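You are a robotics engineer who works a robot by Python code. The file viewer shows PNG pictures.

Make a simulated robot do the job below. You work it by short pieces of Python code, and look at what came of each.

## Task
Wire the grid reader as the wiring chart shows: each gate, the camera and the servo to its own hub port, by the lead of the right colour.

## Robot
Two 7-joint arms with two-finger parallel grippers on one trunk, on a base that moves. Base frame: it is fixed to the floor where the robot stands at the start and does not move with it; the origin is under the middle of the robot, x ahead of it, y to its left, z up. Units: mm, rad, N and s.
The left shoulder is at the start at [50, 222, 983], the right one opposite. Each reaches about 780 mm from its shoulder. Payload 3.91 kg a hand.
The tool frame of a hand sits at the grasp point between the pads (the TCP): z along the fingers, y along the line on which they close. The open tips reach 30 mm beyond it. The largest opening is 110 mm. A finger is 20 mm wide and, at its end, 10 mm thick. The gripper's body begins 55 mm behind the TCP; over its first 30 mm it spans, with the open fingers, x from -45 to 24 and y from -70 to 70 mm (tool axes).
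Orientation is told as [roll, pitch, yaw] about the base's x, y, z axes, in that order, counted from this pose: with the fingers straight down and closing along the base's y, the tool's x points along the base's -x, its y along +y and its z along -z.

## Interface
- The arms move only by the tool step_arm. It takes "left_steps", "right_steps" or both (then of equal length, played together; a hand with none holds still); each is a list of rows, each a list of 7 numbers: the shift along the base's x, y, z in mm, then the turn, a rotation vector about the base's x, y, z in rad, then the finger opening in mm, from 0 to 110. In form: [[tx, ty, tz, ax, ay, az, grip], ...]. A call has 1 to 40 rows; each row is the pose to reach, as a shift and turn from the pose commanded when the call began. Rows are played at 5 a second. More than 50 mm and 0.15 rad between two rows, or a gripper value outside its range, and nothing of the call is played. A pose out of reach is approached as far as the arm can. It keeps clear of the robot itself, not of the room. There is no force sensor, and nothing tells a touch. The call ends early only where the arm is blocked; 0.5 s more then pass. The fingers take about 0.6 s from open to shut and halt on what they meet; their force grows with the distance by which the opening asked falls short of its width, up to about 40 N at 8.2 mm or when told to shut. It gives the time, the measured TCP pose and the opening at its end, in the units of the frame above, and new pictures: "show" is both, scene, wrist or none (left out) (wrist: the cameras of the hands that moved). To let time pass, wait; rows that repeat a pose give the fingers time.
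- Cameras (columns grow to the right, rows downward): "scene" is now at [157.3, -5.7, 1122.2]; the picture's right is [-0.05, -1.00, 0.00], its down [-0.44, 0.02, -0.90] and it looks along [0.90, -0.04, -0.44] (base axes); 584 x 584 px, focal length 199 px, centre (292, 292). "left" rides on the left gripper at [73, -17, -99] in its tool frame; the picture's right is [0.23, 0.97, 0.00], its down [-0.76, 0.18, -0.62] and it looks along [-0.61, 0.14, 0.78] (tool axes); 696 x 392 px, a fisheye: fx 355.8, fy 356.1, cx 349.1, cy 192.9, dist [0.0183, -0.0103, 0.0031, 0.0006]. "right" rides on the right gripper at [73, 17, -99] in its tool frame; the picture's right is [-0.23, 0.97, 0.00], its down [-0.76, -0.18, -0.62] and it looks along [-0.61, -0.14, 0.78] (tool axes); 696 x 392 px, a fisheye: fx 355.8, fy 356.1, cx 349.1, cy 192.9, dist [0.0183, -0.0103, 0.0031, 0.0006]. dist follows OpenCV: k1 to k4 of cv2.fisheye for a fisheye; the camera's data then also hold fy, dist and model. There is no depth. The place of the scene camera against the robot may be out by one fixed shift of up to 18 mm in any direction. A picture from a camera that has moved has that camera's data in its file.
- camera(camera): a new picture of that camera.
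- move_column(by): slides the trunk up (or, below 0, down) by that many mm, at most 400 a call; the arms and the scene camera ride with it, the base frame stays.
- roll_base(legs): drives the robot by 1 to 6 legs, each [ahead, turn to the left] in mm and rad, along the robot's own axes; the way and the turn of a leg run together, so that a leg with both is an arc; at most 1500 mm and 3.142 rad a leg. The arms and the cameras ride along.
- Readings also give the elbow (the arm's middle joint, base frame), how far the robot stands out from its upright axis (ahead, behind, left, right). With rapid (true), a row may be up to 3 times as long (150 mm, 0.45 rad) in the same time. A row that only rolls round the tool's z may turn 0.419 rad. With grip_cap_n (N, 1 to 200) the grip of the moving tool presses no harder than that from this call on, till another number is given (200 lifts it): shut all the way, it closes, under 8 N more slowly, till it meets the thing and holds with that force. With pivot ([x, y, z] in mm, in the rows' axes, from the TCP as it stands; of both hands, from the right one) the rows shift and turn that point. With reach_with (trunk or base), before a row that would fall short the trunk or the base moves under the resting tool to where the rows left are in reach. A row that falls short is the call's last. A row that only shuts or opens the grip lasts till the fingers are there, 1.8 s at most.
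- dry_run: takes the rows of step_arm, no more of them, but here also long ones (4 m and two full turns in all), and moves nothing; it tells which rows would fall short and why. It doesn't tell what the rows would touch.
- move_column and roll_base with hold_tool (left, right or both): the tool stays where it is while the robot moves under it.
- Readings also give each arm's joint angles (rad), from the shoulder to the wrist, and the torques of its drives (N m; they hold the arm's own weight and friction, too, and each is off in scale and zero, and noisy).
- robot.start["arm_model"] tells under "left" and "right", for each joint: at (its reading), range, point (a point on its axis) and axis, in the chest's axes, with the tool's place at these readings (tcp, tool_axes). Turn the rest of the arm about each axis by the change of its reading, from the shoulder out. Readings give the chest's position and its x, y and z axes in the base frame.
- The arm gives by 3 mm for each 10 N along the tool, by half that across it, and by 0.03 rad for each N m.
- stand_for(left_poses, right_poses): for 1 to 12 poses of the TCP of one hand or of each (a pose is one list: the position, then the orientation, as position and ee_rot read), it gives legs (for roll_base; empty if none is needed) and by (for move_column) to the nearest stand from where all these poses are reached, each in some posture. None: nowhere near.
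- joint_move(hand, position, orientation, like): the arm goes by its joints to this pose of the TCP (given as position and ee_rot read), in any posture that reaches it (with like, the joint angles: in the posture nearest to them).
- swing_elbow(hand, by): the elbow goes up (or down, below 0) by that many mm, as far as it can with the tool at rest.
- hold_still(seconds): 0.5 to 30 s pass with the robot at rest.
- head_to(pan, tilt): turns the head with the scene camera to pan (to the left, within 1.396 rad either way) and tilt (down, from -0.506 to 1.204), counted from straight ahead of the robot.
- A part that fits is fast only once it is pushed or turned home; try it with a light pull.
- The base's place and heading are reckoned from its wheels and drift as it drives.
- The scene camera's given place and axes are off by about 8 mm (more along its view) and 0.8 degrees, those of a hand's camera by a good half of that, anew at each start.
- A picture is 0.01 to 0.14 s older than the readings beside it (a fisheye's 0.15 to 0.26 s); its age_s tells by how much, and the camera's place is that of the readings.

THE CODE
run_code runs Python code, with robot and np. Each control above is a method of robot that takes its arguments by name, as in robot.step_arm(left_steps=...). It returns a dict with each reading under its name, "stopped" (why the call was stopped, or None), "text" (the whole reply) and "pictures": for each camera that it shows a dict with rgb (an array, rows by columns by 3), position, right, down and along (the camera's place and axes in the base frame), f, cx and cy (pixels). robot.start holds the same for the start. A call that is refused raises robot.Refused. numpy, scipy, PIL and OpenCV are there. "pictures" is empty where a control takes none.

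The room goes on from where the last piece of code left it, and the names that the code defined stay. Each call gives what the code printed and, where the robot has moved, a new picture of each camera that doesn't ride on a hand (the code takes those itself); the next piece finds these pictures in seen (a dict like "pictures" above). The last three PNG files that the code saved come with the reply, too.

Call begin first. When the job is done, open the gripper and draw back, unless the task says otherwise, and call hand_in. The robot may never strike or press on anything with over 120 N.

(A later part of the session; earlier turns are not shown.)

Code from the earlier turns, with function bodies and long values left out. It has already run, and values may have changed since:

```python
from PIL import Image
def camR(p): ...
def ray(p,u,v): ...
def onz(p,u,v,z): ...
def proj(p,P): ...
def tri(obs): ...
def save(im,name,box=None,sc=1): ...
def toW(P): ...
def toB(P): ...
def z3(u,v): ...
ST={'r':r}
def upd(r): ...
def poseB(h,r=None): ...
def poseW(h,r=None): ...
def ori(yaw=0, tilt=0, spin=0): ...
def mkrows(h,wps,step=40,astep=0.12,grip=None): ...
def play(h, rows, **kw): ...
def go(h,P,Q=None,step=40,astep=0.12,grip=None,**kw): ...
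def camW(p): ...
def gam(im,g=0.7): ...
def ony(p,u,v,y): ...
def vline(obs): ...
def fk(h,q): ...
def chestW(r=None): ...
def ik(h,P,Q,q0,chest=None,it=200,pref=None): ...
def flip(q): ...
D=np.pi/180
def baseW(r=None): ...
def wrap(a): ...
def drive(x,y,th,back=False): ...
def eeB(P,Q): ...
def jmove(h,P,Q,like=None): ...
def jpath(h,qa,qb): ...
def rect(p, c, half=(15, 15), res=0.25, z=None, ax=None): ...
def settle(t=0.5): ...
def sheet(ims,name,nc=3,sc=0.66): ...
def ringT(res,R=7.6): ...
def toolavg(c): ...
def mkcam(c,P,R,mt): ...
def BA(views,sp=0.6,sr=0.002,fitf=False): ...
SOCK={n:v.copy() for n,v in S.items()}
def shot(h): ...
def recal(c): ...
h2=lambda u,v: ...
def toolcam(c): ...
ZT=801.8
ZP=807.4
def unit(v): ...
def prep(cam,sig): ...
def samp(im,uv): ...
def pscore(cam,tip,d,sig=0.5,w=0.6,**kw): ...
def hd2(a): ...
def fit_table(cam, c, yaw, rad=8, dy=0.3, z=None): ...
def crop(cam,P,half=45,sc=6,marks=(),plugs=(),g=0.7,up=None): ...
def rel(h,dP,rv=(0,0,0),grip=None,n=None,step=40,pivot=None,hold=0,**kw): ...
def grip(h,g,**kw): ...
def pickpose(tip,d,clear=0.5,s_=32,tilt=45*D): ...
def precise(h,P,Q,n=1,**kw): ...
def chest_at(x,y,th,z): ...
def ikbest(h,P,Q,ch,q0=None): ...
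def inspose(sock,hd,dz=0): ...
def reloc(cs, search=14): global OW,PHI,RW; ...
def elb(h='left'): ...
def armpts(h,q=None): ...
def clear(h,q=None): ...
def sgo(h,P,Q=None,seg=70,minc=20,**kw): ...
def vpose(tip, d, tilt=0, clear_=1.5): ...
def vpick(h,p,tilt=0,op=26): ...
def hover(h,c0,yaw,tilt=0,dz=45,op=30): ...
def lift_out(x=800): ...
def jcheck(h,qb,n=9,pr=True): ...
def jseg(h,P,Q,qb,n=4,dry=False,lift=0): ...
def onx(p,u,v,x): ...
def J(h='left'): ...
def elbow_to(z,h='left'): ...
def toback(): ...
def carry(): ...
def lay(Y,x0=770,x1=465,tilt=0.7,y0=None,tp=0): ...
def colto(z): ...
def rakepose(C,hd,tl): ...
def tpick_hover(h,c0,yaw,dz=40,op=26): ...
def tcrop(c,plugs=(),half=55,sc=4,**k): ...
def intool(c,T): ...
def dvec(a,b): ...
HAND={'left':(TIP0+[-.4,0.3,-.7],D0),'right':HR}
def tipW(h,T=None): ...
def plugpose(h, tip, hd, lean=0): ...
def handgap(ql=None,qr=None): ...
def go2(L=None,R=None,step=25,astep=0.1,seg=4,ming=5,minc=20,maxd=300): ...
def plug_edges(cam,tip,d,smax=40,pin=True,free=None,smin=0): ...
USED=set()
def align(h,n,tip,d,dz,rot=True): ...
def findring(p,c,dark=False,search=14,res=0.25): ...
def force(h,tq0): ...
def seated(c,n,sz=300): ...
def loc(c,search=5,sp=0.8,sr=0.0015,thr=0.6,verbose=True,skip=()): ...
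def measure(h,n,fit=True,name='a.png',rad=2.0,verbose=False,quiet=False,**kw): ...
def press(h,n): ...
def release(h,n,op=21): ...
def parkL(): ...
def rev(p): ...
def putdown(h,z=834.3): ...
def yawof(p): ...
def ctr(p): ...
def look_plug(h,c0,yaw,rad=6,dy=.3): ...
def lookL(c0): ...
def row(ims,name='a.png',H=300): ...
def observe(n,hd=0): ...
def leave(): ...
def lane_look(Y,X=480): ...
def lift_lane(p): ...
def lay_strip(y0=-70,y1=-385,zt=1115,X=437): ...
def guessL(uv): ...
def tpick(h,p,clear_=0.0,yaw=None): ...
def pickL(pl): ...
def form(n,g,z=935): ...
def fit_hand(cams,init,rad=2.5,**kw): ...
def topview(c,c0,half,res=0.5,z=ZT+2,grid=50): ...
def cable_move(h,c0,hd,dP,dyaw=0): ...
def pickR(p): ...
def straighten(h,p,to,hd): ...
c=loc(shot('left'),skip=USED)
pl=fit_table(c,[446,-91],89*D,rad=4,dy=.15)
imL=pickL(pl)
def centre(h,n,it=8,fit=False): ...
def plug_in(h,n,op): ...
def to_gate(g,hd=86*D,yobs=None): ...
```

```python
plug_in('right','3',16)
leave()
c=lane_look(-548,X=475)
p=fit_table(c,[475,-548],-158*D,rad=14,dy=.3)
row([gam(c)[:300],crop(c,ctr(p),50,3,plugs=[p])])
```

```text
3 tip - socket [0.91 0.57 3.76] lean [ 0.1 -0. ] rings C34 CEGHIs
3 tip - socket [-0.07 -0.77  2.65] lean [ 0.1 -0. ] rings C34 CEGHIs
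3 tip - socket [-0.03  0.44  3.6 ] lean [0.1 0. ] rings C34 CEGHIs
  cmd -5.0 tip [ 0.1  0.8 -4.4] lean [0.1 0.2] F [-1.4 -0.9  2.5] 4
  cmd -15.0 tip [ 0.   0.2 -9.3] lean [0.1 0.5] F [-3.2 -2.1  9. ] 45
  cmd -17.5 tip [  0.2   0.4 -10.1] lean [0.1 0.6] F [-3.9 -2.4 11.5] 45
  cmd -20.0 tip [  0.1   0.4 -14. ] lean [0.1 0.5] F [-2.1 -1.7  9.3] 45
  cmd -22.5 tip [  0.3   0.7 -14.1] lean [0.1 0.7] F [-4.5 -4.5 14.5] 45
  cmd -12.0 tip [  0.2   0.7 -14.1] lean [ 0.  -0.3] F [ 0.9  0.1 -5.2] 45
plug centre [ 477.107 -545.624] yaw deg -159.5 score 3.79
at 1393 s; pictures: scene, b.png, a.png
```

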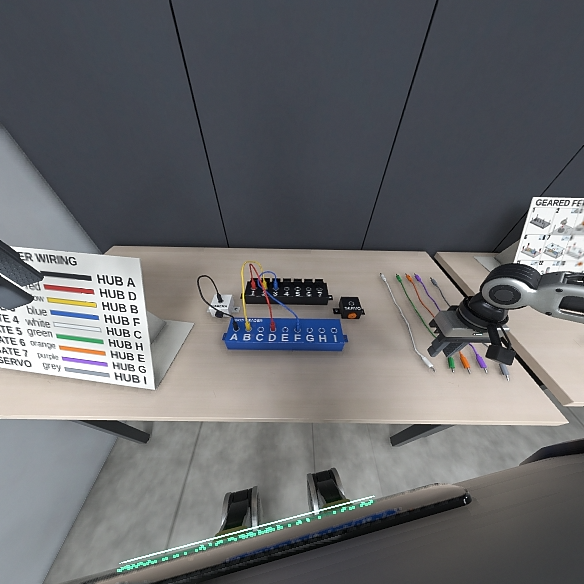

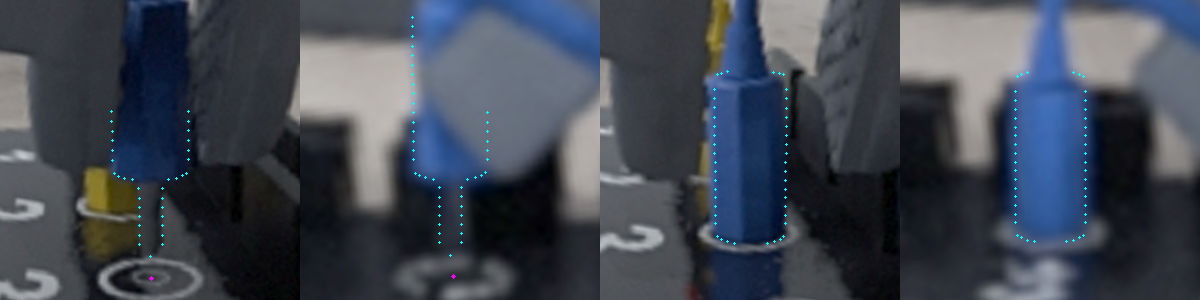

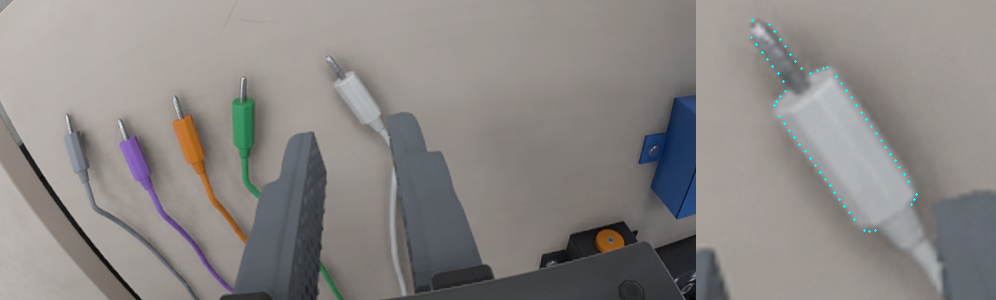

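```python
def parkL():
    P,Q=poseW('left');sgo('left',[440,min(P[1],-10),max(P[2],980)],ori(-10*D,0.15),seg=110,grip=30)
    sgo('left',[390,110,1110],ori(-60*D,0.1),seg=110);sgo('left',[350,220,1110],ori(-45*D,0.1),seg=110)
sgo('left',[350,220,1110],ori(-45*D,0.1),seg=110);print(J(),clear('left'))
def lift_lane(p):
    vpick('right',p,op=21);assert 9.5<ST['r']['right_finger_gap']<12.5
    P,Q=poseW('right')
    sgo('right',[P[0]+25,P[1],1000],ori(0,0.1),seg=80,step=25);sgo('right',[P[0]+45,P[1],1185],ori(0,0.3),seg=80,step=25)
    sgo('right',[470,-400,1190],ori(60*D,0.3),seg=110,step=30)
    sgo('right',[410,-40,1185],ori(90*D,0.25),seg=190,step=30);settle(7);print(J('right'),handgap())
    ST['hang']=(shot('right'),shot('scene'))
    row([gam(ST['hang'][0])[:300,150:550],ST['hang'][1]['rgb'][200:500,50:350]])
lift_lane(p)
```

```text
[1.4, 1.632, -1.042, 2.164, 1.822, -1.77, -0.391] (182, 579)
gap 10.9 err [-0.587 -0.747 -3.1  ] (575, 462)
[2.1, 0.086, -1.518, 1.7, 2.047, -1.351, 0.253] 180
at 1421 s; pictures: scene, a.png
```

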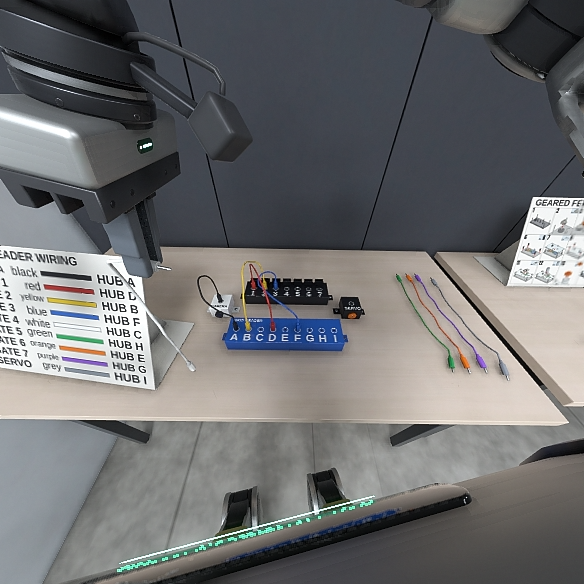

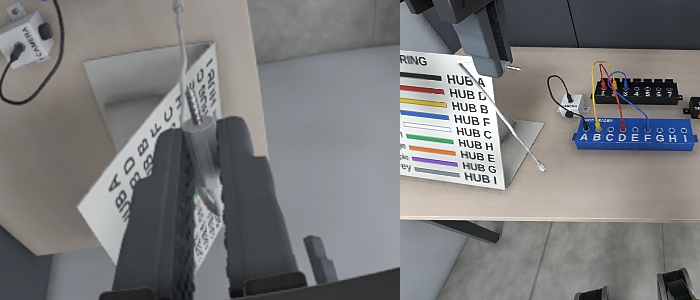

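```python
def lay_strip(hp,y1=-410,X=425):
    # hp: centre of the hanging plug
    P,Q=poseW('right');zt=P[2]-(hp[2]-27-ZT);dx=np.clip(418-hp[0],-40,30);y0=P[1];x0=P[0]+dx
    print('touchdown z',zt,'x0',x0)
    go('right',[x0,y0,zt+20],Q,step=12);settle(3)
    W=[]
    for k,f in [(0.05,0.0),(0.25,0.12),(0.45,0.30),(0.65,0.53),(0.83,0.77),(0.96,0.95),(1,1)]:
        W.append(([x0+(X-x0)*k,y0+(y1-y0)*k,zt+(850-zt)*f],ori(90*D,0.25*(1-k))))
    r=play('right',mkrows('right',W,step=15));settle();P,_=poseW('right');assert abs(P[2]-850)<6 and abs(P[1]-y1)<6,P
    putdown('right')
    sgo('right',[X,y1+8,895],ori(90*D,-0.3),grip=50);settle()
    c=loc(shot('right'),skip=USED,verbose=False);pr=fit_table(c,[X,y1],-90*D,rad=10,dy=.6)
    row([gam(c)[:300,150:600],crop(c,ctr(pr),50,3,plugs=[pr])]);return pr
hp,e=tri([(ST['hang'][0],329,5),(ST['hang'][1],191,367)]);print(hp,e)
pr=lay_strip(hp)
```

```text
[424.086   7.592 917.285] [array([0.6, 1. ]), array([ 0.7, -0.1])]
touchdown z 1096.4154376695342 x0 402.500056817098
plug centre [ 423.58  -408.405] yaw deg -69.1 score 3.69
at 1439 s; pictures: scene, a.png
```

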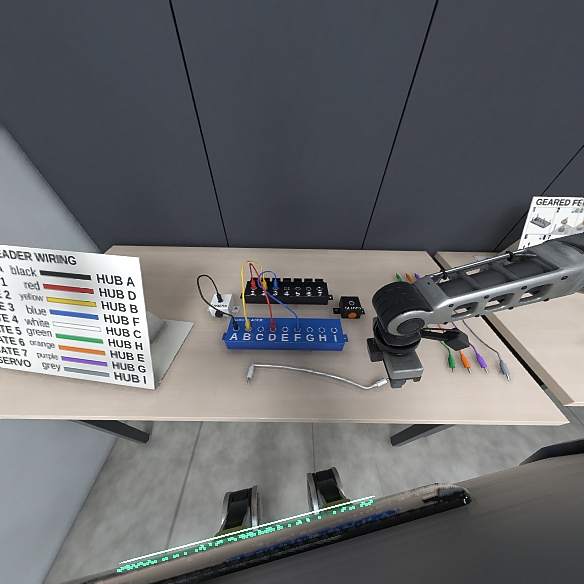

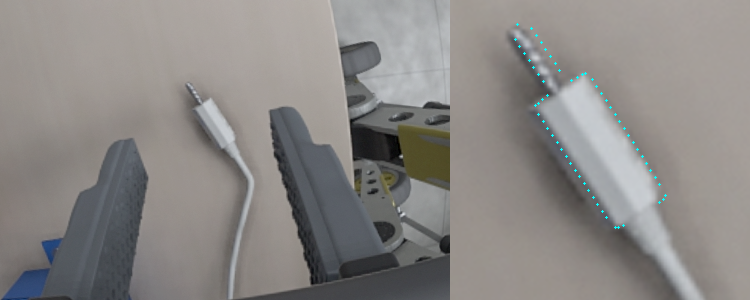

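```python
def pickR(p):
    p,c=tpick_hover('right',ctr(p),yawof(p));im=tpick('right',p);P=ctr(p);y=yawof(p)
    sgo('right',[max(P[0],425),P[1]+3,862],ori(np.clip(wrap(y+np.pi),80*D,115*D),-0.3));return im
def lookLv(c0,hd=-45*D):
    sgo('left',[400,60,1080],ori(-45*D,0.1),seg=130,grip=60);sgo('left',[425,-50,980],ori(hd,0),seg=110);sgo('left',[min(c0[0],455),c0[1],905],ori(hd,0),seg=110);settle()
    return loc(shot('left'),skip=USED,verbose=False)
imR=pickR(pr)
c=lookLv([445,-110])
row([imR,topview(c,[445,-110],(60,80),0.4,ZP)])
```

```text
plug centre [ 424.505 -407.589] yaw deg -68.1 score 3.62
plug centre [ 423.903 -408.799] yaw deg -68.6 score 3.48
pre-close err [ 0.612  1.094 -0.386]
gap 10.9
at 1455 s; pictures: scene, a.png
```

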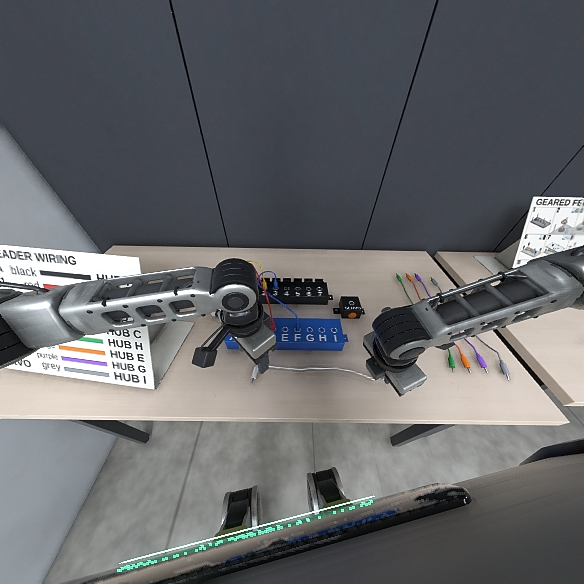

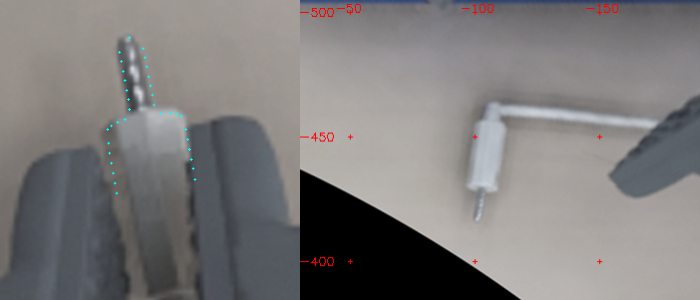

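```python
def fixL(c,c0,yaw,to=(425,-92)):
    p=fit_table(c,c0,yaw,rad=4,dy=.15)
    P,Q=vpose(*p);sgo('left',P+[0,0,45],Q,grip=21)
    p,c=look_plug('left',ctr(p),yawof(p),rad=3,dy=.15)
    straighten('left',p,to,-90*D)
    sgo('left',[to[0],to[1]-10,895],ori(-90*D,-0.45),grip=60);settle();c=loc(shot('left'),skip=USED,verbose=False)
    pl=fit_table(c,[to[0]+5,to[1]-3],90*D,rad=22,dy=.3)
    row([gam(c)[:300,100:600],crop(c,ctr(pl),50,3,plugs=[pl])]);return pl
pl=fixL(c,[443,-105],172*D)
```

```text
plug centre [ 442.389 -104.511] yaw deg 171.5 score 3.53
plug centre [ 442.366 -104.903] yaw deg 171.1 score 3.82
gap 10.8 err [1.915 1.58  1.   ] (97, 506)
plug centre [430.448 -89.827] yaw deg 101.2 score 4.08
at 1472 s; pictures: scene, a.png
```

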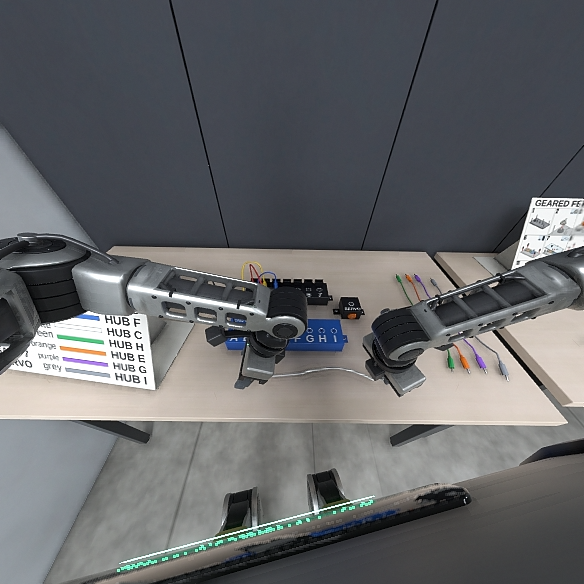

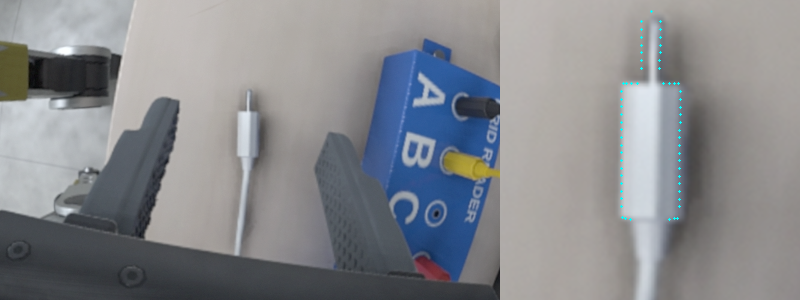

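```python
imL=pickL(pl)
form('C','4',z=940)
go2(L=plugpose('left',[508,-125,940],0),R=plugpose('right',[670,-240,940],95*D))
go2(L=plugpose('left',SOCK['C']+[-12,0,95],0),R=plugpose('right',[690,-222,935],100*D));settle();sc1=shot('scene')
go2(L=plugpose('left',SOCK['C']+[-8,0,40],0),R=plugpose('right',[690,-222,880],100*D))
go2(L=plugpose('left',SOCK['C']+[-1,0,20],0),R=plugpose('right',[690,-222,872],100*D))
H,tip,d=measure('left','C',rad=3.5);row([imL,sc1['rgb'][200:380,170:410]]+ST['m']['ims']);save(np.vstack([gam(ST['m']['a'])[:300],gam(ST['m']['b'])[:300]]),'b.png')
```

```text
yaw 101.16764455084787 used 98.4919147135868
plug centre [426.736 -90.017] yaw deg 102.1 score 3.02
plug centre [428.098 -90.984] yaw deg 96.5 score 2.46
pre-close err [-0.503  0.271  0.16 ]
gap 10.9
tips [ 438. -130.  833.] [ 445. -420.  830.] tail dist 221.0 gap 158 chart 111 grips 10.9 10.8
tips [ 446. -162.  881.] [ 481. -394.  894.] tail dist 199.0 gap 178 chart 131 grips 10.9 10.8
tips [ 495. -164.  942.] [ 590. -328.  938.] tail dist 189.0 gap 155 chart 103 grips 10.9 10.8
tips [ 508. -124.  940.] [ 669. -240.  940.] tail dist 199.0 gap 175 chart 104 grips 10.9 10.8
tips [ 536. -110.  934.] [ 690. -222.  936.] tail dist 191.0 gap 172 chart 114 grips 10.9 10.8
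tips [ 539. -110.  879.] [ 689. -223.  879.] tail dist 188.0 gap 168 chart 107 grips 10.9 10.8
tips [ 548. -112.  859.] [ 690. -220.  872.] tail dist 179.0 gap 161 chart 101 grips 10.9 10.8
in hand [17.1 -0.3 51.8] pitch 46.1 yaw -1.4 sc 4.29 | C tip - socket [ 1.21 -2.38 17.41] lean [ 0.8 -1.4] rings CEGHI E45
at 1497 s; pictures: scene, a.png, b.png
```

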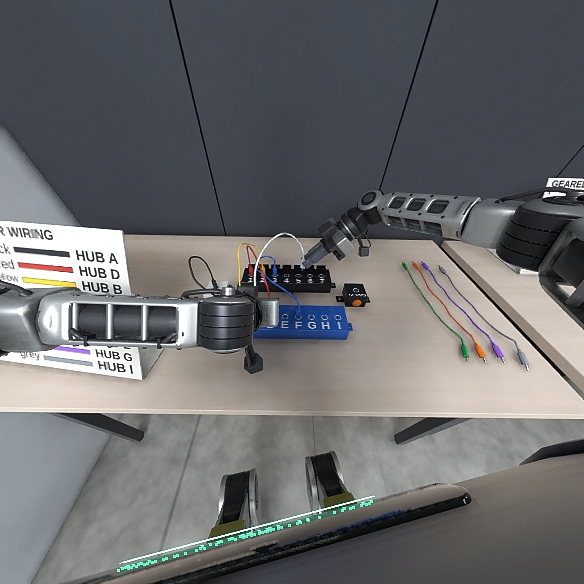

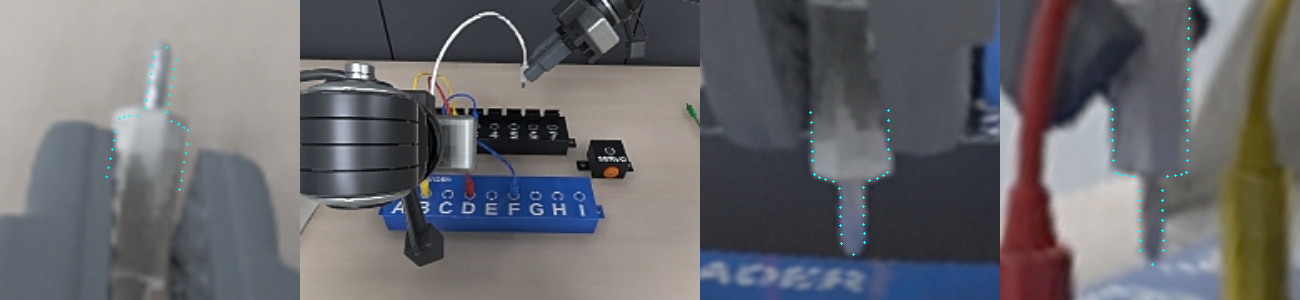

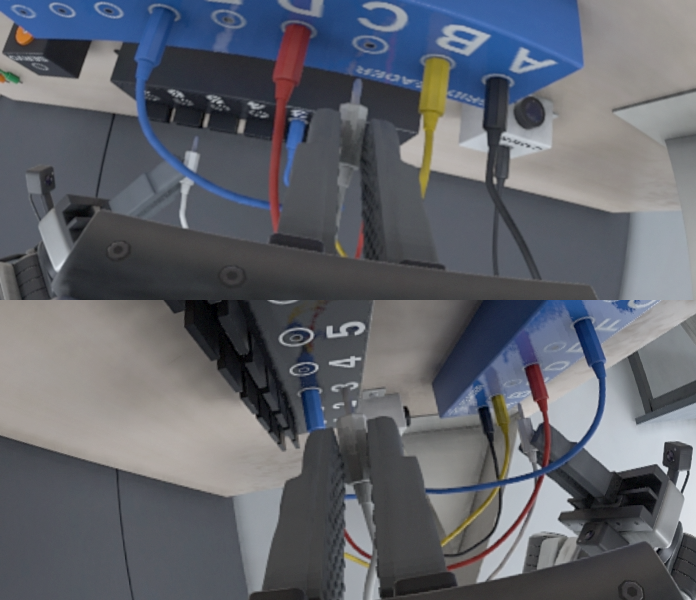

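```python
plug_in('left','C',18)
to_gate('4',yobs=-190);save(np.vstack([gam(ST['m']['a'])[:300],gam(ST['m']['b'])[:300]]),'c.png')
```

```text
C tip - socket [0.2  0.52 4.89] lean [-0.2 -0.1] rings CEGHI E45
  cmd -5.0 tip [-0.2  0.1 -3.5] lean [-0.1 -0.2] F [-0.3 -1.6  2.9] EGH
  cmd -15.0 tip [-0.3  0.2 -9.8] lean [ 0.6 -0.1] F [-1.1  0.2 11.1] GH
  cmd -17.5 tip [ -0.1   0.  -12.8] lean [ 0.5 -0.2] F [-0.5 -1.1  9.2] EG
  cmd -20.0 tip [ -0.9   0.7 -13.7] lean [ 0.6 -0.1] F [-1.3  0.8 11.5] G
  cmd -22.5 tip [  0.4  -0.1 -14.1] lean [ 0.8 -0.1] F [-3.   1.4 15.8] EG
  cmd -12.0 tip [  0.3  -0.1 -14.1] lean [-0.5 -0.2] F [ 2.1 -2.1 -4.4] G
tips [ 511. -109.  852.] [ 691. -221.  872.] tail dist 213.0 gap 192 chart 107 grips 17.9 10.8
tips [ 501. -190.  874.] [ 691. -221.  872.] tail dist 184.0 gap 147 chart 71 grips 17.9 10.8
tips [ 501. -190.  874.] [ 700. -216.  876.] tail dist 192.0 gap 140 chart 71 grips 109.5 10.8
tips [ 501. -190.  874.] [ 705. -181.  870.] tail dist 194.0 gap 129 chart 71 grips 109.5 10.8
tips [ 501. -190.  874.] [ 708. -179.  861.] tail dist 198.0 gap 127 chart 71 grips 109.5 10.8
in hand [17.3 -0.  49.5] pitch 46.6 yaw 1.3 sc 3.65 | 4 tip - socket [-0.5  -3.52 22.48] lean [-1.5  0.4] rings 4 EGHIs
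at 1517 s; pictures: scene, b.png, a.png, c.png
```

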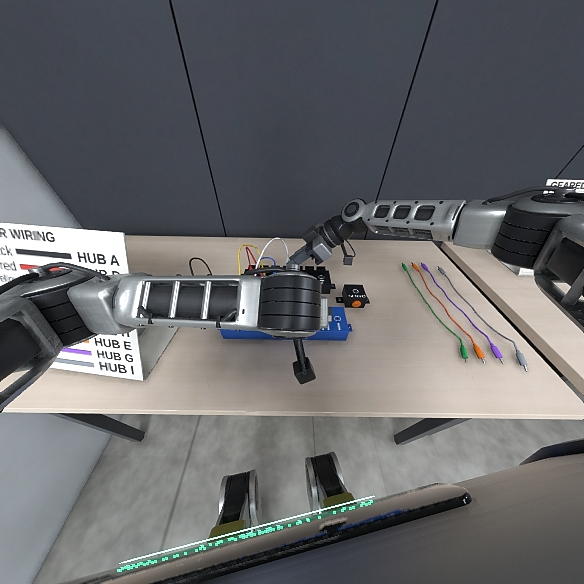

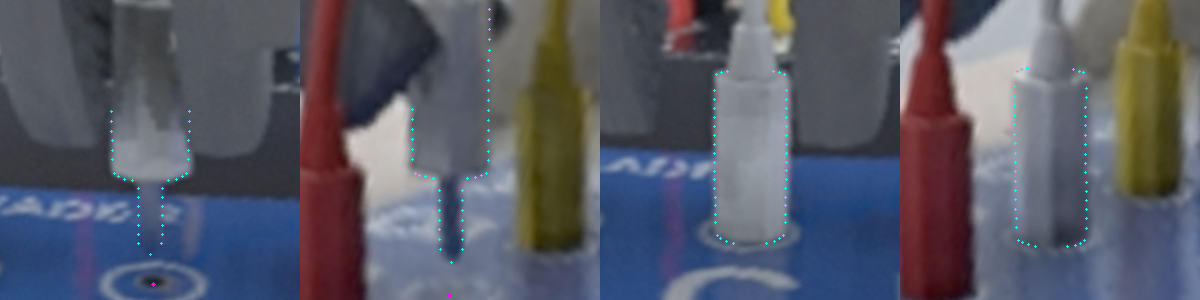

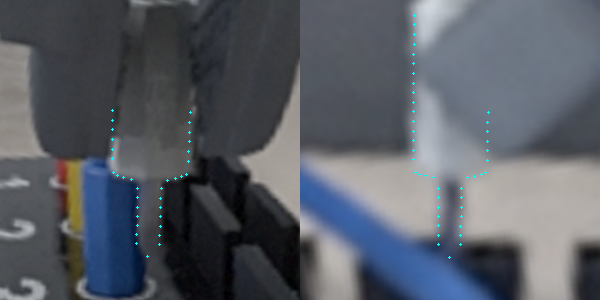

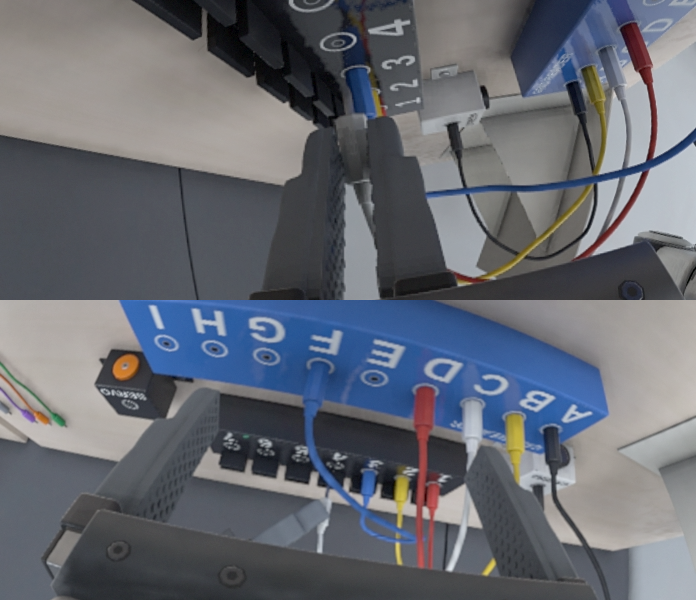

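```python
plug_in('right','4',16)
leave()
c=lane_look(-598,X=478)
p=fit_table(c,[478,-600],172*D,rad=12,dy=.3)
row([gam(c)[:300],crop(c,ctr(p),50,3,plugs=[p])])
```

```text
4 tip - socket [0.17 0.42 3.19] lean [-0.  -0.1] rings 45 EGHIs
  cmd -5.0 tip [-0.2  0.5 -3.9] lean [ 0.  -0.1] F [ 0.7 -2.6  2.8] 5
  cmd -15.0 tip [-0.2  0.1 -9.2] lean [0.2 0.2] F [ 0.  -4.   9.9] 56
  cmd -17.5 tip [-0.3 -0.1 -9.7] lean [0.1 0.4] F [-2.  -4.6 11.9] 56
  cmd -20.0 tip [ -0.1   0.3 -13.7] lean [0.  0.4] F [-1.4 -4.5 10.3] 56
  cmd -22.5 tip [ -0.1   0.1 -13.9] lean [0.2 0.7] F [-0.6 -3.6 13.9] 56
  cmd -25.0 tip [ -0.1   0.1 -13.9] lean [0.3 0.8] F [-1.1 -3.5 16.3] 56
  cmd -12.0 tip [ -0.2   0.2 -14. ] lean [-0.2 -0.5] F [ 0.2 -3.1 -7.1] 56
plug centre [ 475.95 -608.19] yaw deg 158.5 score 5.04
at 1550 s; pictures: scene, b.png, a.png
```

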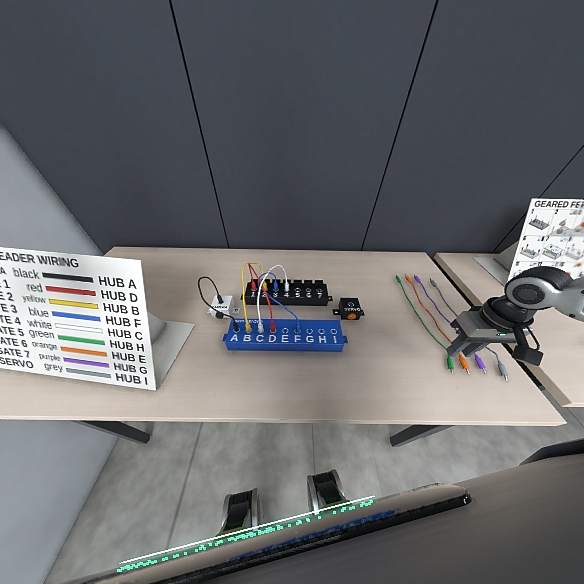

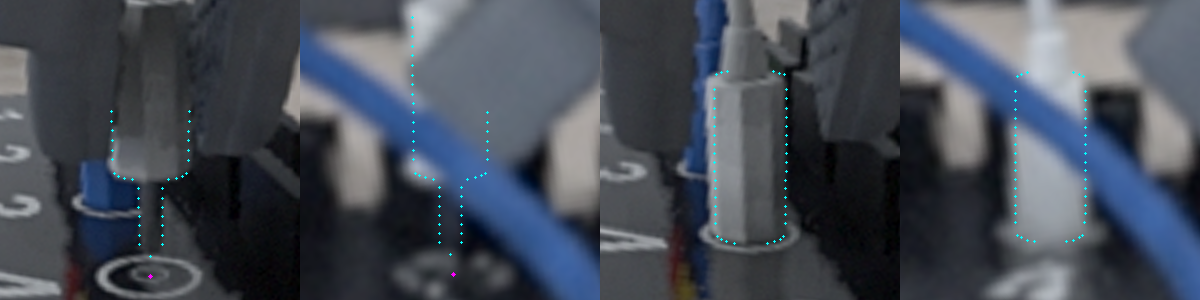

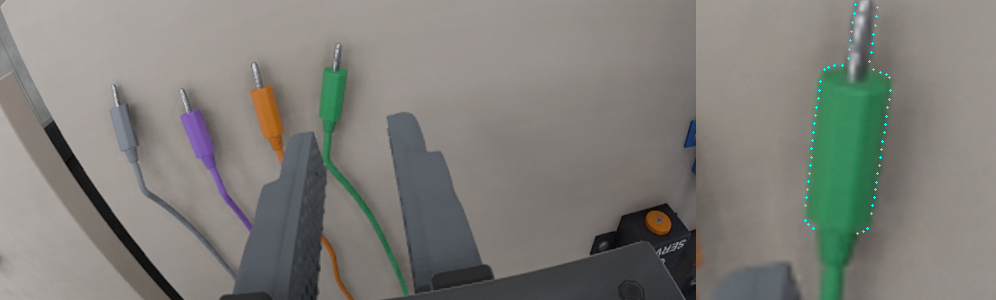

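```python
lift_lane(p)
```

```text
gap 11.1 err [ 0.993  0.779 -0.7  ] (576, 461)
[1.916, 0.061, -1.351, 1.707, 1.869, -1.506, 0.325] 166
at 1577 s; pictures: scene, a.png
```

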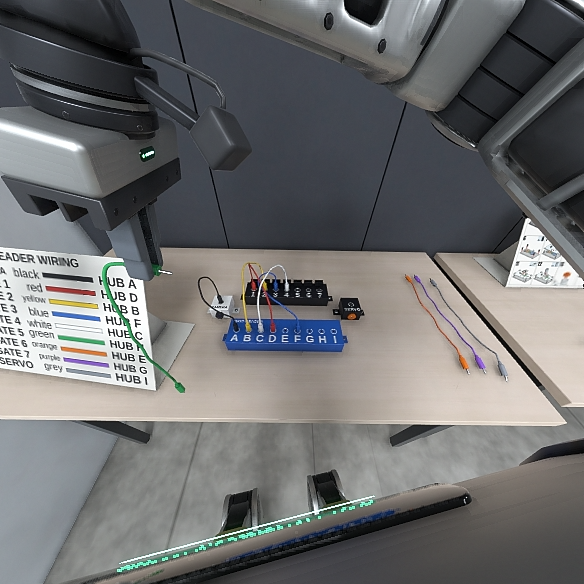

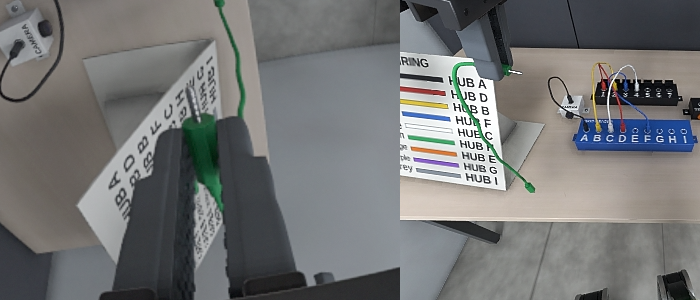

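```python
hp,e=tri([(ST['hang'][0],368,3),(ST['hang'][1],179,387)]);print(hp,e)
pr=lay_strip(hp)
```

```text
[388.233  19.007 915.947] [array([0.5, 1. ]), array([ 0.7, -0.1])]
touchdown z 1096.953285222306 x0 438.4737149472041
plug centre [ 426.578 -407.757] yaw deg -113.5 score 5.1
at 1595 s; pictures: scene, a.png
```

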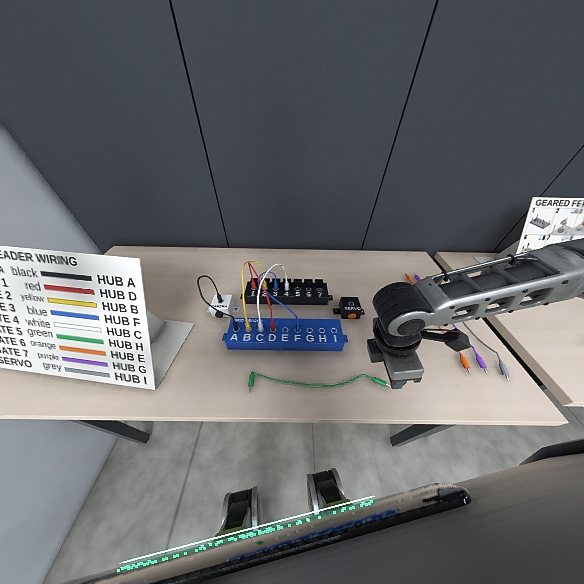

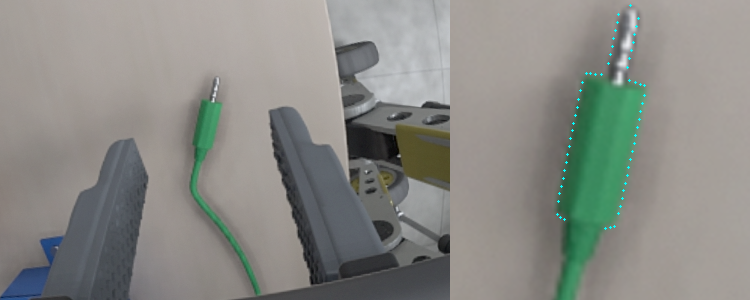

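```python
g=guessL((252,380))+[-10,-15,0];print(g)
imR=pickR(pr)
c=lookLv(g[:2])
row([imR,topview(c,[430,-110],(70,80),0.4,ZP)])
```

```text
[ 431.192 -108.345  807.4  ]
plug centre [ 426.639 -408.268] yaw deg -113.9 score 4.92
plug centre [ 427.365 -407.431] yaw deg -113.9 score 5.0
pre-close err [-0.424  0.725 -0.138]
gap 10.9
at 1611 s; pictures: scene, a.png
```

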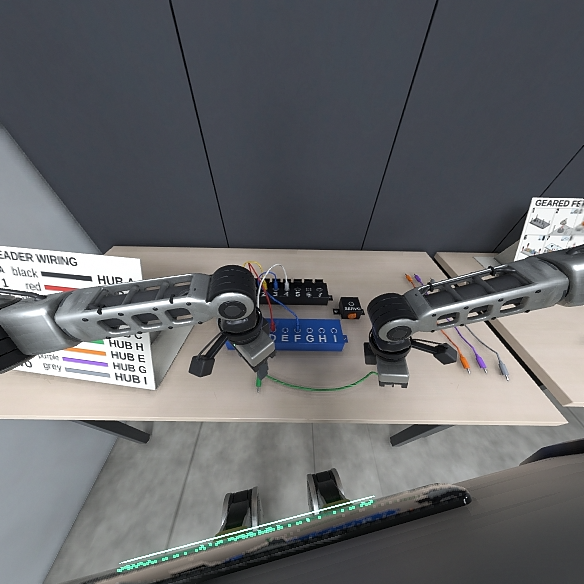

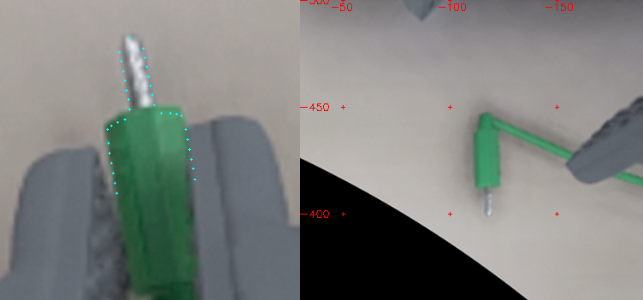

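```python
pl=fixL(c,[426,-117.5],182*D,to=(425,-95))
```

```text
plug centre [ 426.045 -117.226] yaw deg 181.4 score 4.71
plug centre [ 426.109 -116.993] yaw deg -179.2 score 4.76
gap 10.9 err [ 0.76  -0.099 -1.6  ] (107, 527)
plug centre [401.951 -93.28 ] yaw deg 83.0 score 4.81
at 1631 s; pictures: scene, a.png
```

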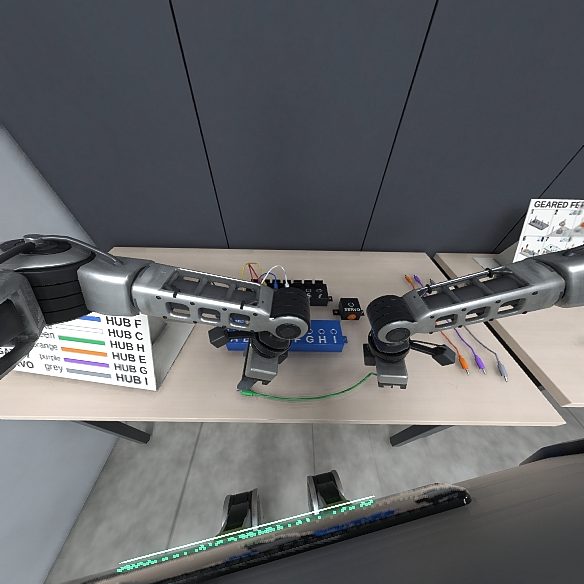

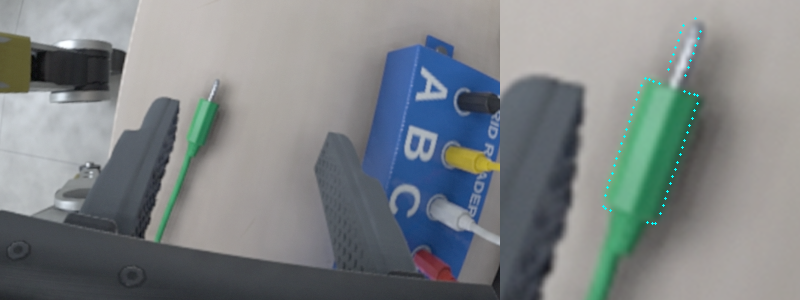

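```python
imL=pickL(pl)
form('H','5',z=905)
go2(L=plugpose('left',SOCK['H']+[0,0,45],0),R=plugpose('right',[665,-352,885],100*D))
go2(L=plugpose('left',SOCK['H']+[0,0,20],0),R=plugpose('right',[665,-352,872],100*D));print(J())
H,tip,d=measure('left','H',rad=3.5);row([imL]+ST['m']['ims'])
```

```text
yaw 82.98560311857169 used 82.98560311857169
plug centre [396.188 -92.634] yaw deg 86.8 score 3.62
plug centre [389.269 -93.283] yaw deg 82.2 score 5.03
pre-close err [ 0.296 -0.452 -0.214]
gap 11.1
tips [ 435. -131.  827.] [ 446. -423.  831.] tail dist 222.0 gap 160 chart 109 grips 11.1 10.9
tips [ 449. -164.  884.] [ 479. -396.  893.] tail dist 198.0 gap 177 chart 130 grips 11.1 10.9
tips [ 494. -275.  904.] [ 590. -441.  905.] tail dist 192.0 gap 158 chart 120 grips 11.1 10.9
tips [ 549. -274.  884.] [ 665. -353.  884.] tail dist 140.0 gap 122 chart 97 grips 11.1 10.9
tips [ 547. -278.  859.] [ 665. -351.  871.] tail dist 139.0 gap 123 chart 96 grips 11.1 10.9
[1.152, -0.145, -1.642, 1.726, 0.342, -1.698, 1.611]
in hand [17.1  0.5 50.8] pitch 45.6 yaw -0.3 sc 5.07 | H tip - socket [-0.07 -0.55 18.73] lean [ 1.3 -0.2] rings EGHIs HI567
at 1658 s; pictures: scene, a.png
```

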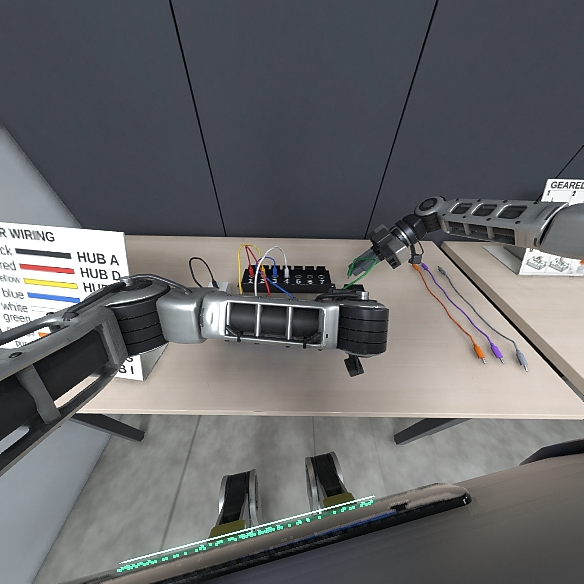

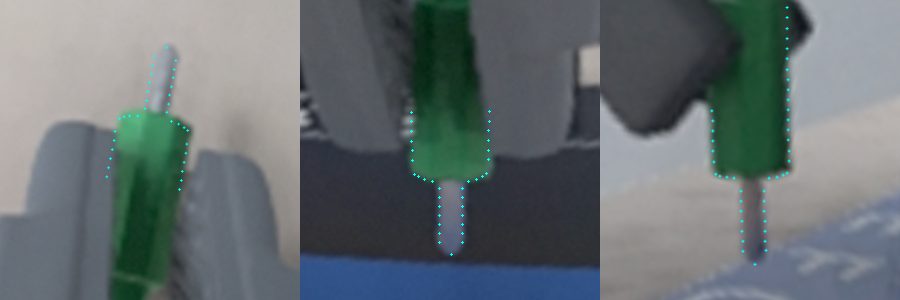

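```python
plug_in('left','H',19)
to_gate('5',yobs=-240);save(np.vstack([gam(ST['m']['a'])[:300],gam(ST['m']['b'])[:300]]),'c.png')
```

```text
H tip - socket [0.16 0.17 4.86] lean [ 0.3 -0.2] rings EGHIs HI567
  cmd -5.0 tip [ 0.3  0.  -3.7] lean [ 0.4 -0.4] F [-1.7 -1.5  3.9] EGI
  cmd -15.0 tip [  0.2   0.1 -10. ] lean [ 0.7 -0.1] F [-0.6 -0.3 11.7] EGI
  cmd -17.5 tip [  0.1   0.1 -13.2] lean [ 0.6 -0. ] F [-0.3 -0.3  9.9] EGI
  cmd -20.0 tip [  0.1   0.1 -14.1] lean [ 0.8 -0.1] F [-0.3  0.2 12.9] EGI
  cmd -22.5 tip [  0.3   0.1 -14.2] lean [ 1.  -0.1] F [-2.2  1.3 17.6] EGI
  cmd -12.0 tip [  0.1   0.2 -14.1] lean [-0.4 -0.1] F [-0.7 -0.9 -6.1] EGI
tips [ 510. -273.  852.] [ 664. -352.  871.] tail dist 174.0 gap 152 chart 98 grips 19.0 10.9
tips [ 501. -240.  874.] [ 664. -352.  872.] tail dist 191.0 gap 163 chart 80 grips 19.0 10.9
tips [ 500. -241.  873.] [ 701. -282.  876.] tail dist 197.0 gap 147 chart 80 grips 109.8 10.9
tips [ 500. -241.  873.] [ 704. -216.  871.] tail dist 197.0 gap 126 chart 80 grips 109.8 10.9
tips [ 501. -241.  873.] [ 709. -215.  862.] tail dist 202.0 gap 125 chart 80 grips 109.8 10.9
in hand [17.   0.2 51.2] pitch 47.2 yaw 2.2 sc 3.69 | 5 tip - socket [-0.71 -2.42 20.86] lean [-2.   0.2] rings E5 EGI
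at 1678 s; pictures: scene, b.png, a.png, c.png
```

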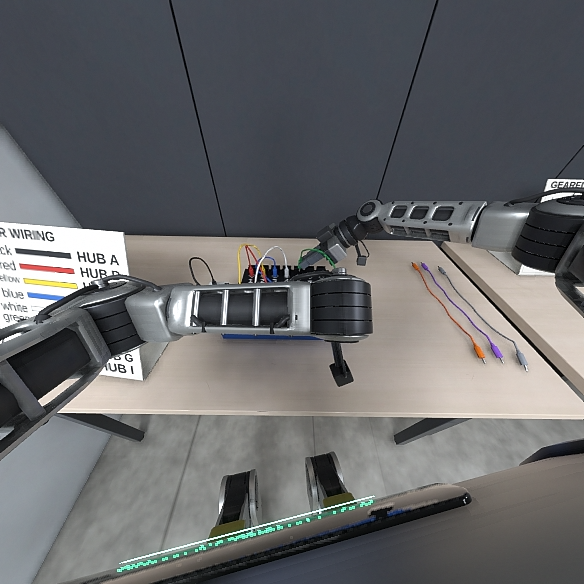

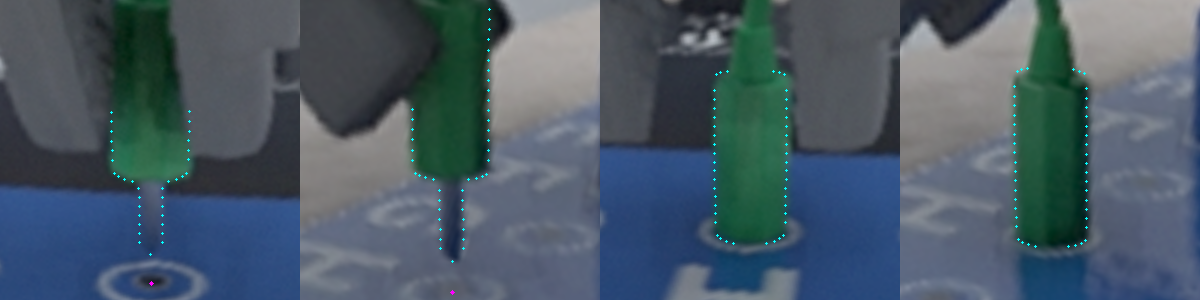

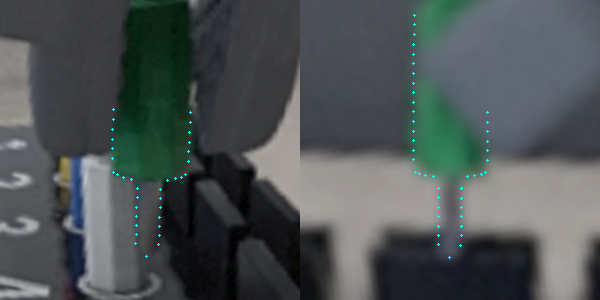

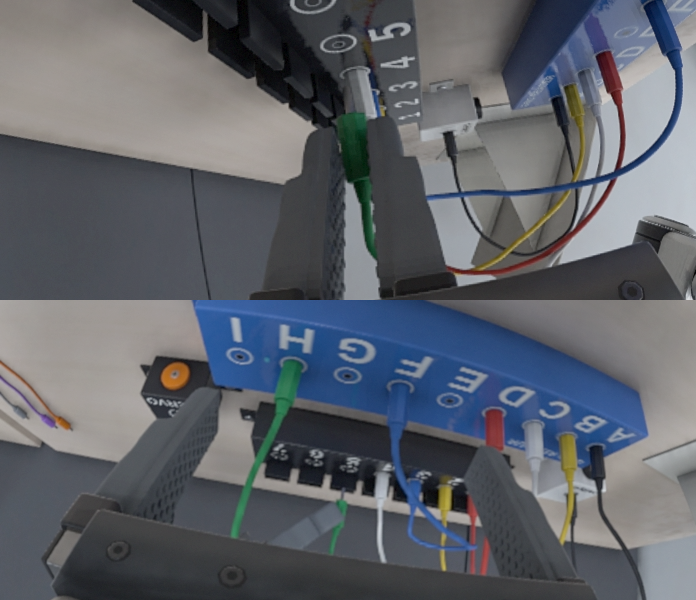

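```python
m=ST['m'];HAND['right']=(m['H'][0]+[0,-0.3,0],dvec(47*D,1.0*D))
align('right','5',*tipW('right',m['a']['T']),4)
measure('right','5',name='c.png',rad=1.0)
assert centre('right','5')
press('right','5');release('right','5',op=16);save(np.array(Image.open('a.png')),'b.png')
P,R=poseW('right');sgo('right',P+[3,-45,45],R,seg=110);settle();c=shot('right');save(gam(c),'a.png')
```

```text
in hand [17.  -0.2 51.4] pitch 45.9 yaw 1.0 sc 3.6 | 5 tip - socket [ 0.58 -0.21  3.51] lean [-0.2  1. ] rings E56 EGI
5 tip - socket [ 0.57 -0.47  3.84] lean [-0.3 -0.1] rings E56 EGI
5 tip - socket [0.56 0.56 2.78] lean [-0.3 -0.2] rings E56 EGI
5 tip - socket [-0.38  0.48  3.71] lean [-0.3 -0.2] rings E56 EGI
  cmd -5.0 tip [-0.3  0.  -3.9] lean [0.2 0.1] F [2.6 1.  2.3] 6
  cmd -15.0 tip [-0.3 -0.1 -9.2] lean [0.3 0.4] F [ 1.4 -0.2  8.2] 67
  cmd -17.5 tip [-0.2  0.1 -9.7] lean [0.3 0.6] F [ 0.9 -0.9 10.7] 67
  cmd -20.0 tip [ -0.2   0.3 -13. ] lean [0.3 0.5] F [ 1.2 -1.1 10.4] 67
  cmd -22.5 tip [ -0.1   0.4 -14.1] lean [0.3 0.7] F [ 2.5 -0.4 12.3] 67
  cmd -25.0 tip [ -0.1   0.6 -14.1] lean [0.2 0.9] F [-0.2 -1.6 16.1] 67
  cmd -12.0 tip [ -0.1   0.6 -14.2] lean [ 0.1 -0. ] F [ 4.5  3.  -3.2] 67
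at 1697 s; pictures: scene, c.png, b.png, a.png
```

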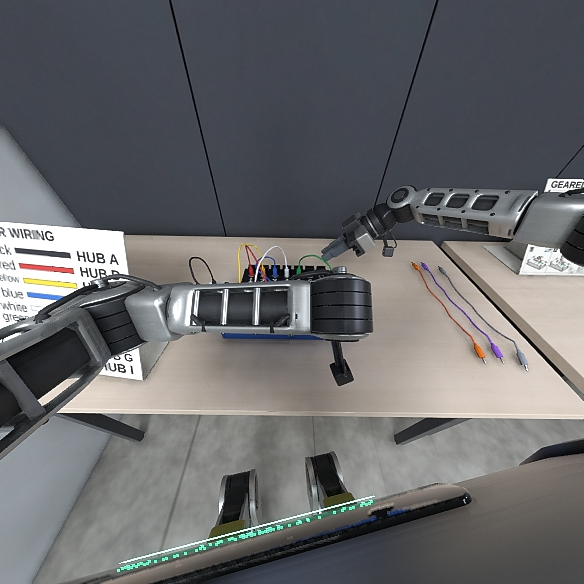

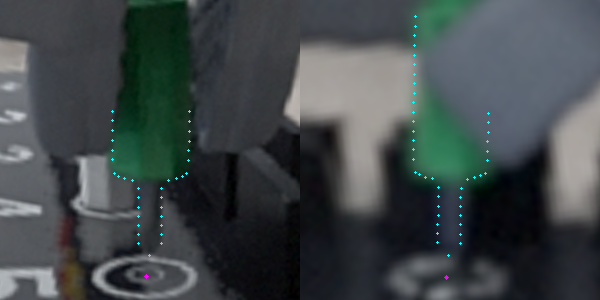

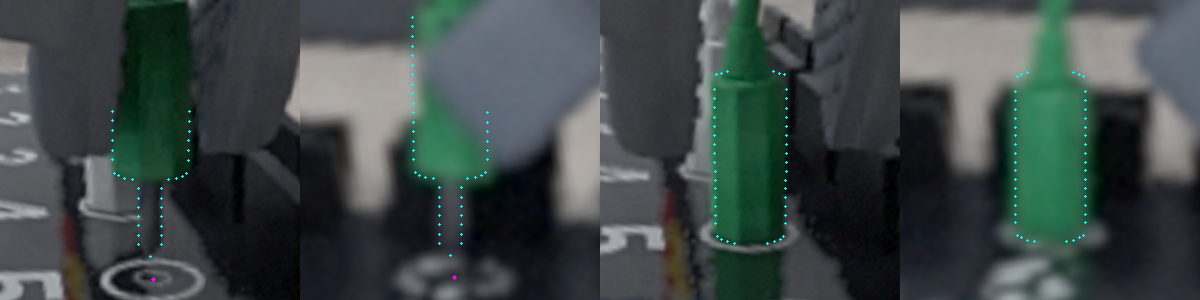

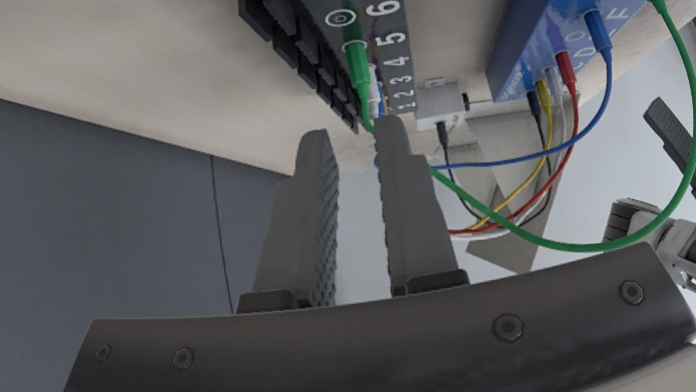

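```python
leave()
sgo('right',[600,-215,1120],ori(90*D,-0.5),seg=110,grip=110);settle();ca=loc(shot('right'),skip=USED)
sgo('right',[640,-330,1100],ori(90*D,-0.5),seg=110);settle();cb=loc(shot('right'),skip=USED)
print(ca['position'],cb['position'])
save(np.vstack([gam(ca)[:260,100:620],gam(cb)[:260,100:620]]),'a.png',sc=2)
```

```text
loc right EGI67s [-0.139  0.144 -0.63 ] [-0.206  0.386 -1.594] max px 0.2
loc right EGI67s [-0.184 -0.056 -0.725] [-0.778 -0.168 -0.461] max px 0.4
[ 587.495 -235.426 1227.608] [ 629.535 -348.841 1207.319]
at 1716 s; pictures: scene, a.png
```

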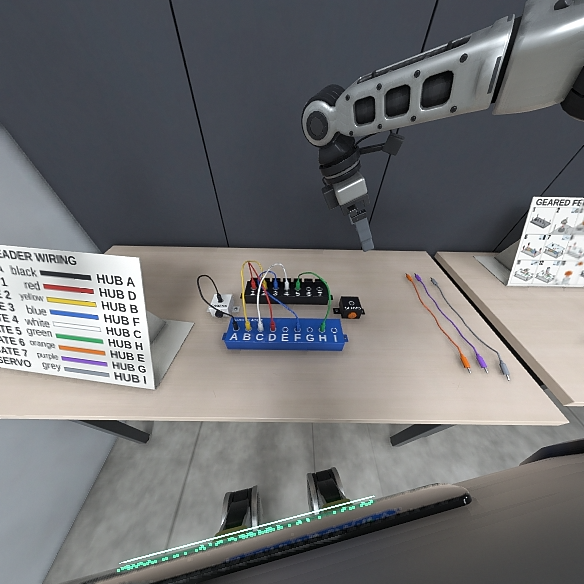

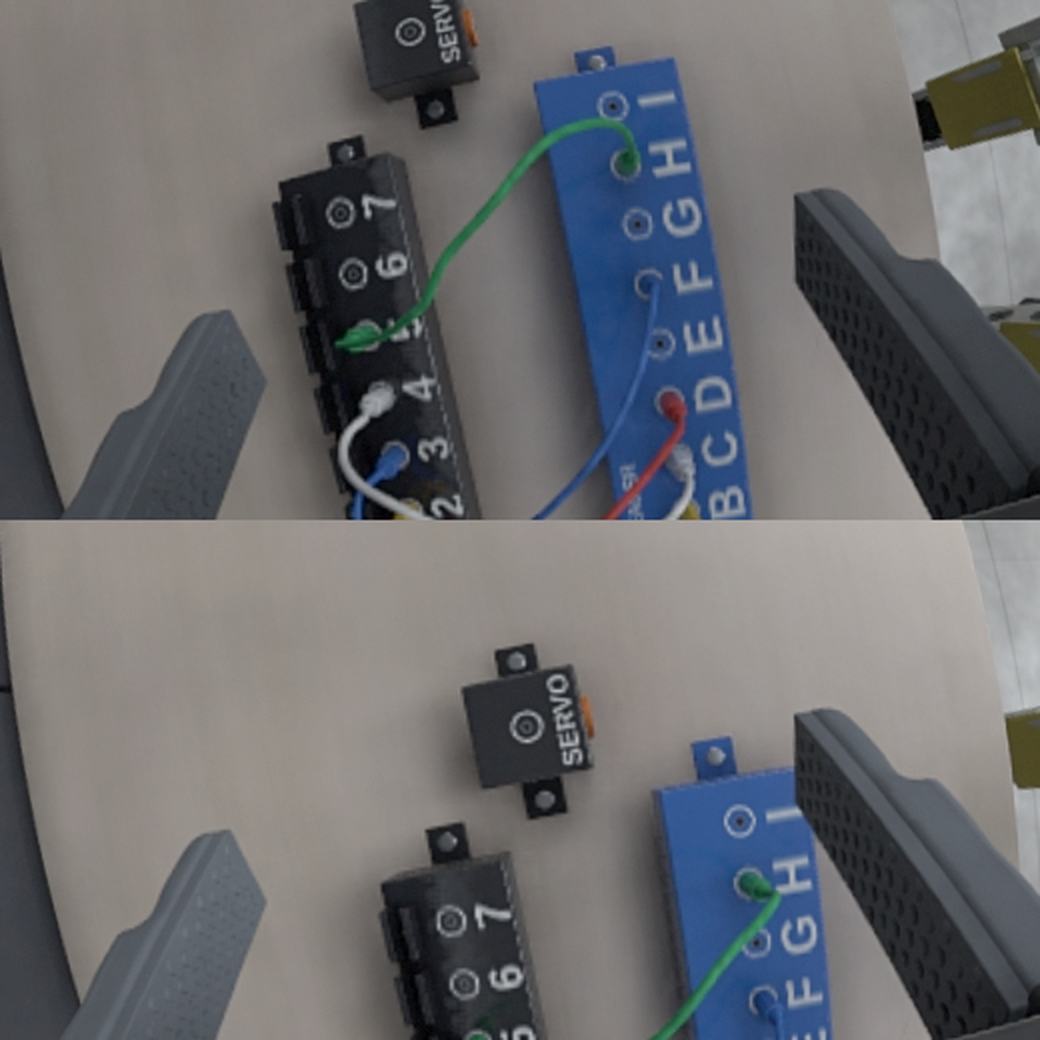

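```python
sgo('right',[600,-480,1080],ori(70*D,0),seg=110,grip=26)
c=lane_look(-642,X=478)
p=fit_table(c,[480,-643],168*D,rad=12,dy=.3)
save(np.hstack([gam(c)[:300],crop(c,ctr(p),50,3,plugs=[p])]),'b.png')
assert np.hypot(*(ctr(p)[:2]-[480,-643]))<15
lift_lane(p)
```

```text
plug centre [ 477.015 -643.615] yaw deg 177.3 score 5.79
gap 10.8 err [0.129 0.132 0.9  ] (577, 474)
[1.96, 0.063, -1.384, 1.689, 1.911, -1.482, 0.298] 165
at 1749 s; pictures: scene, b.png, a.png
```

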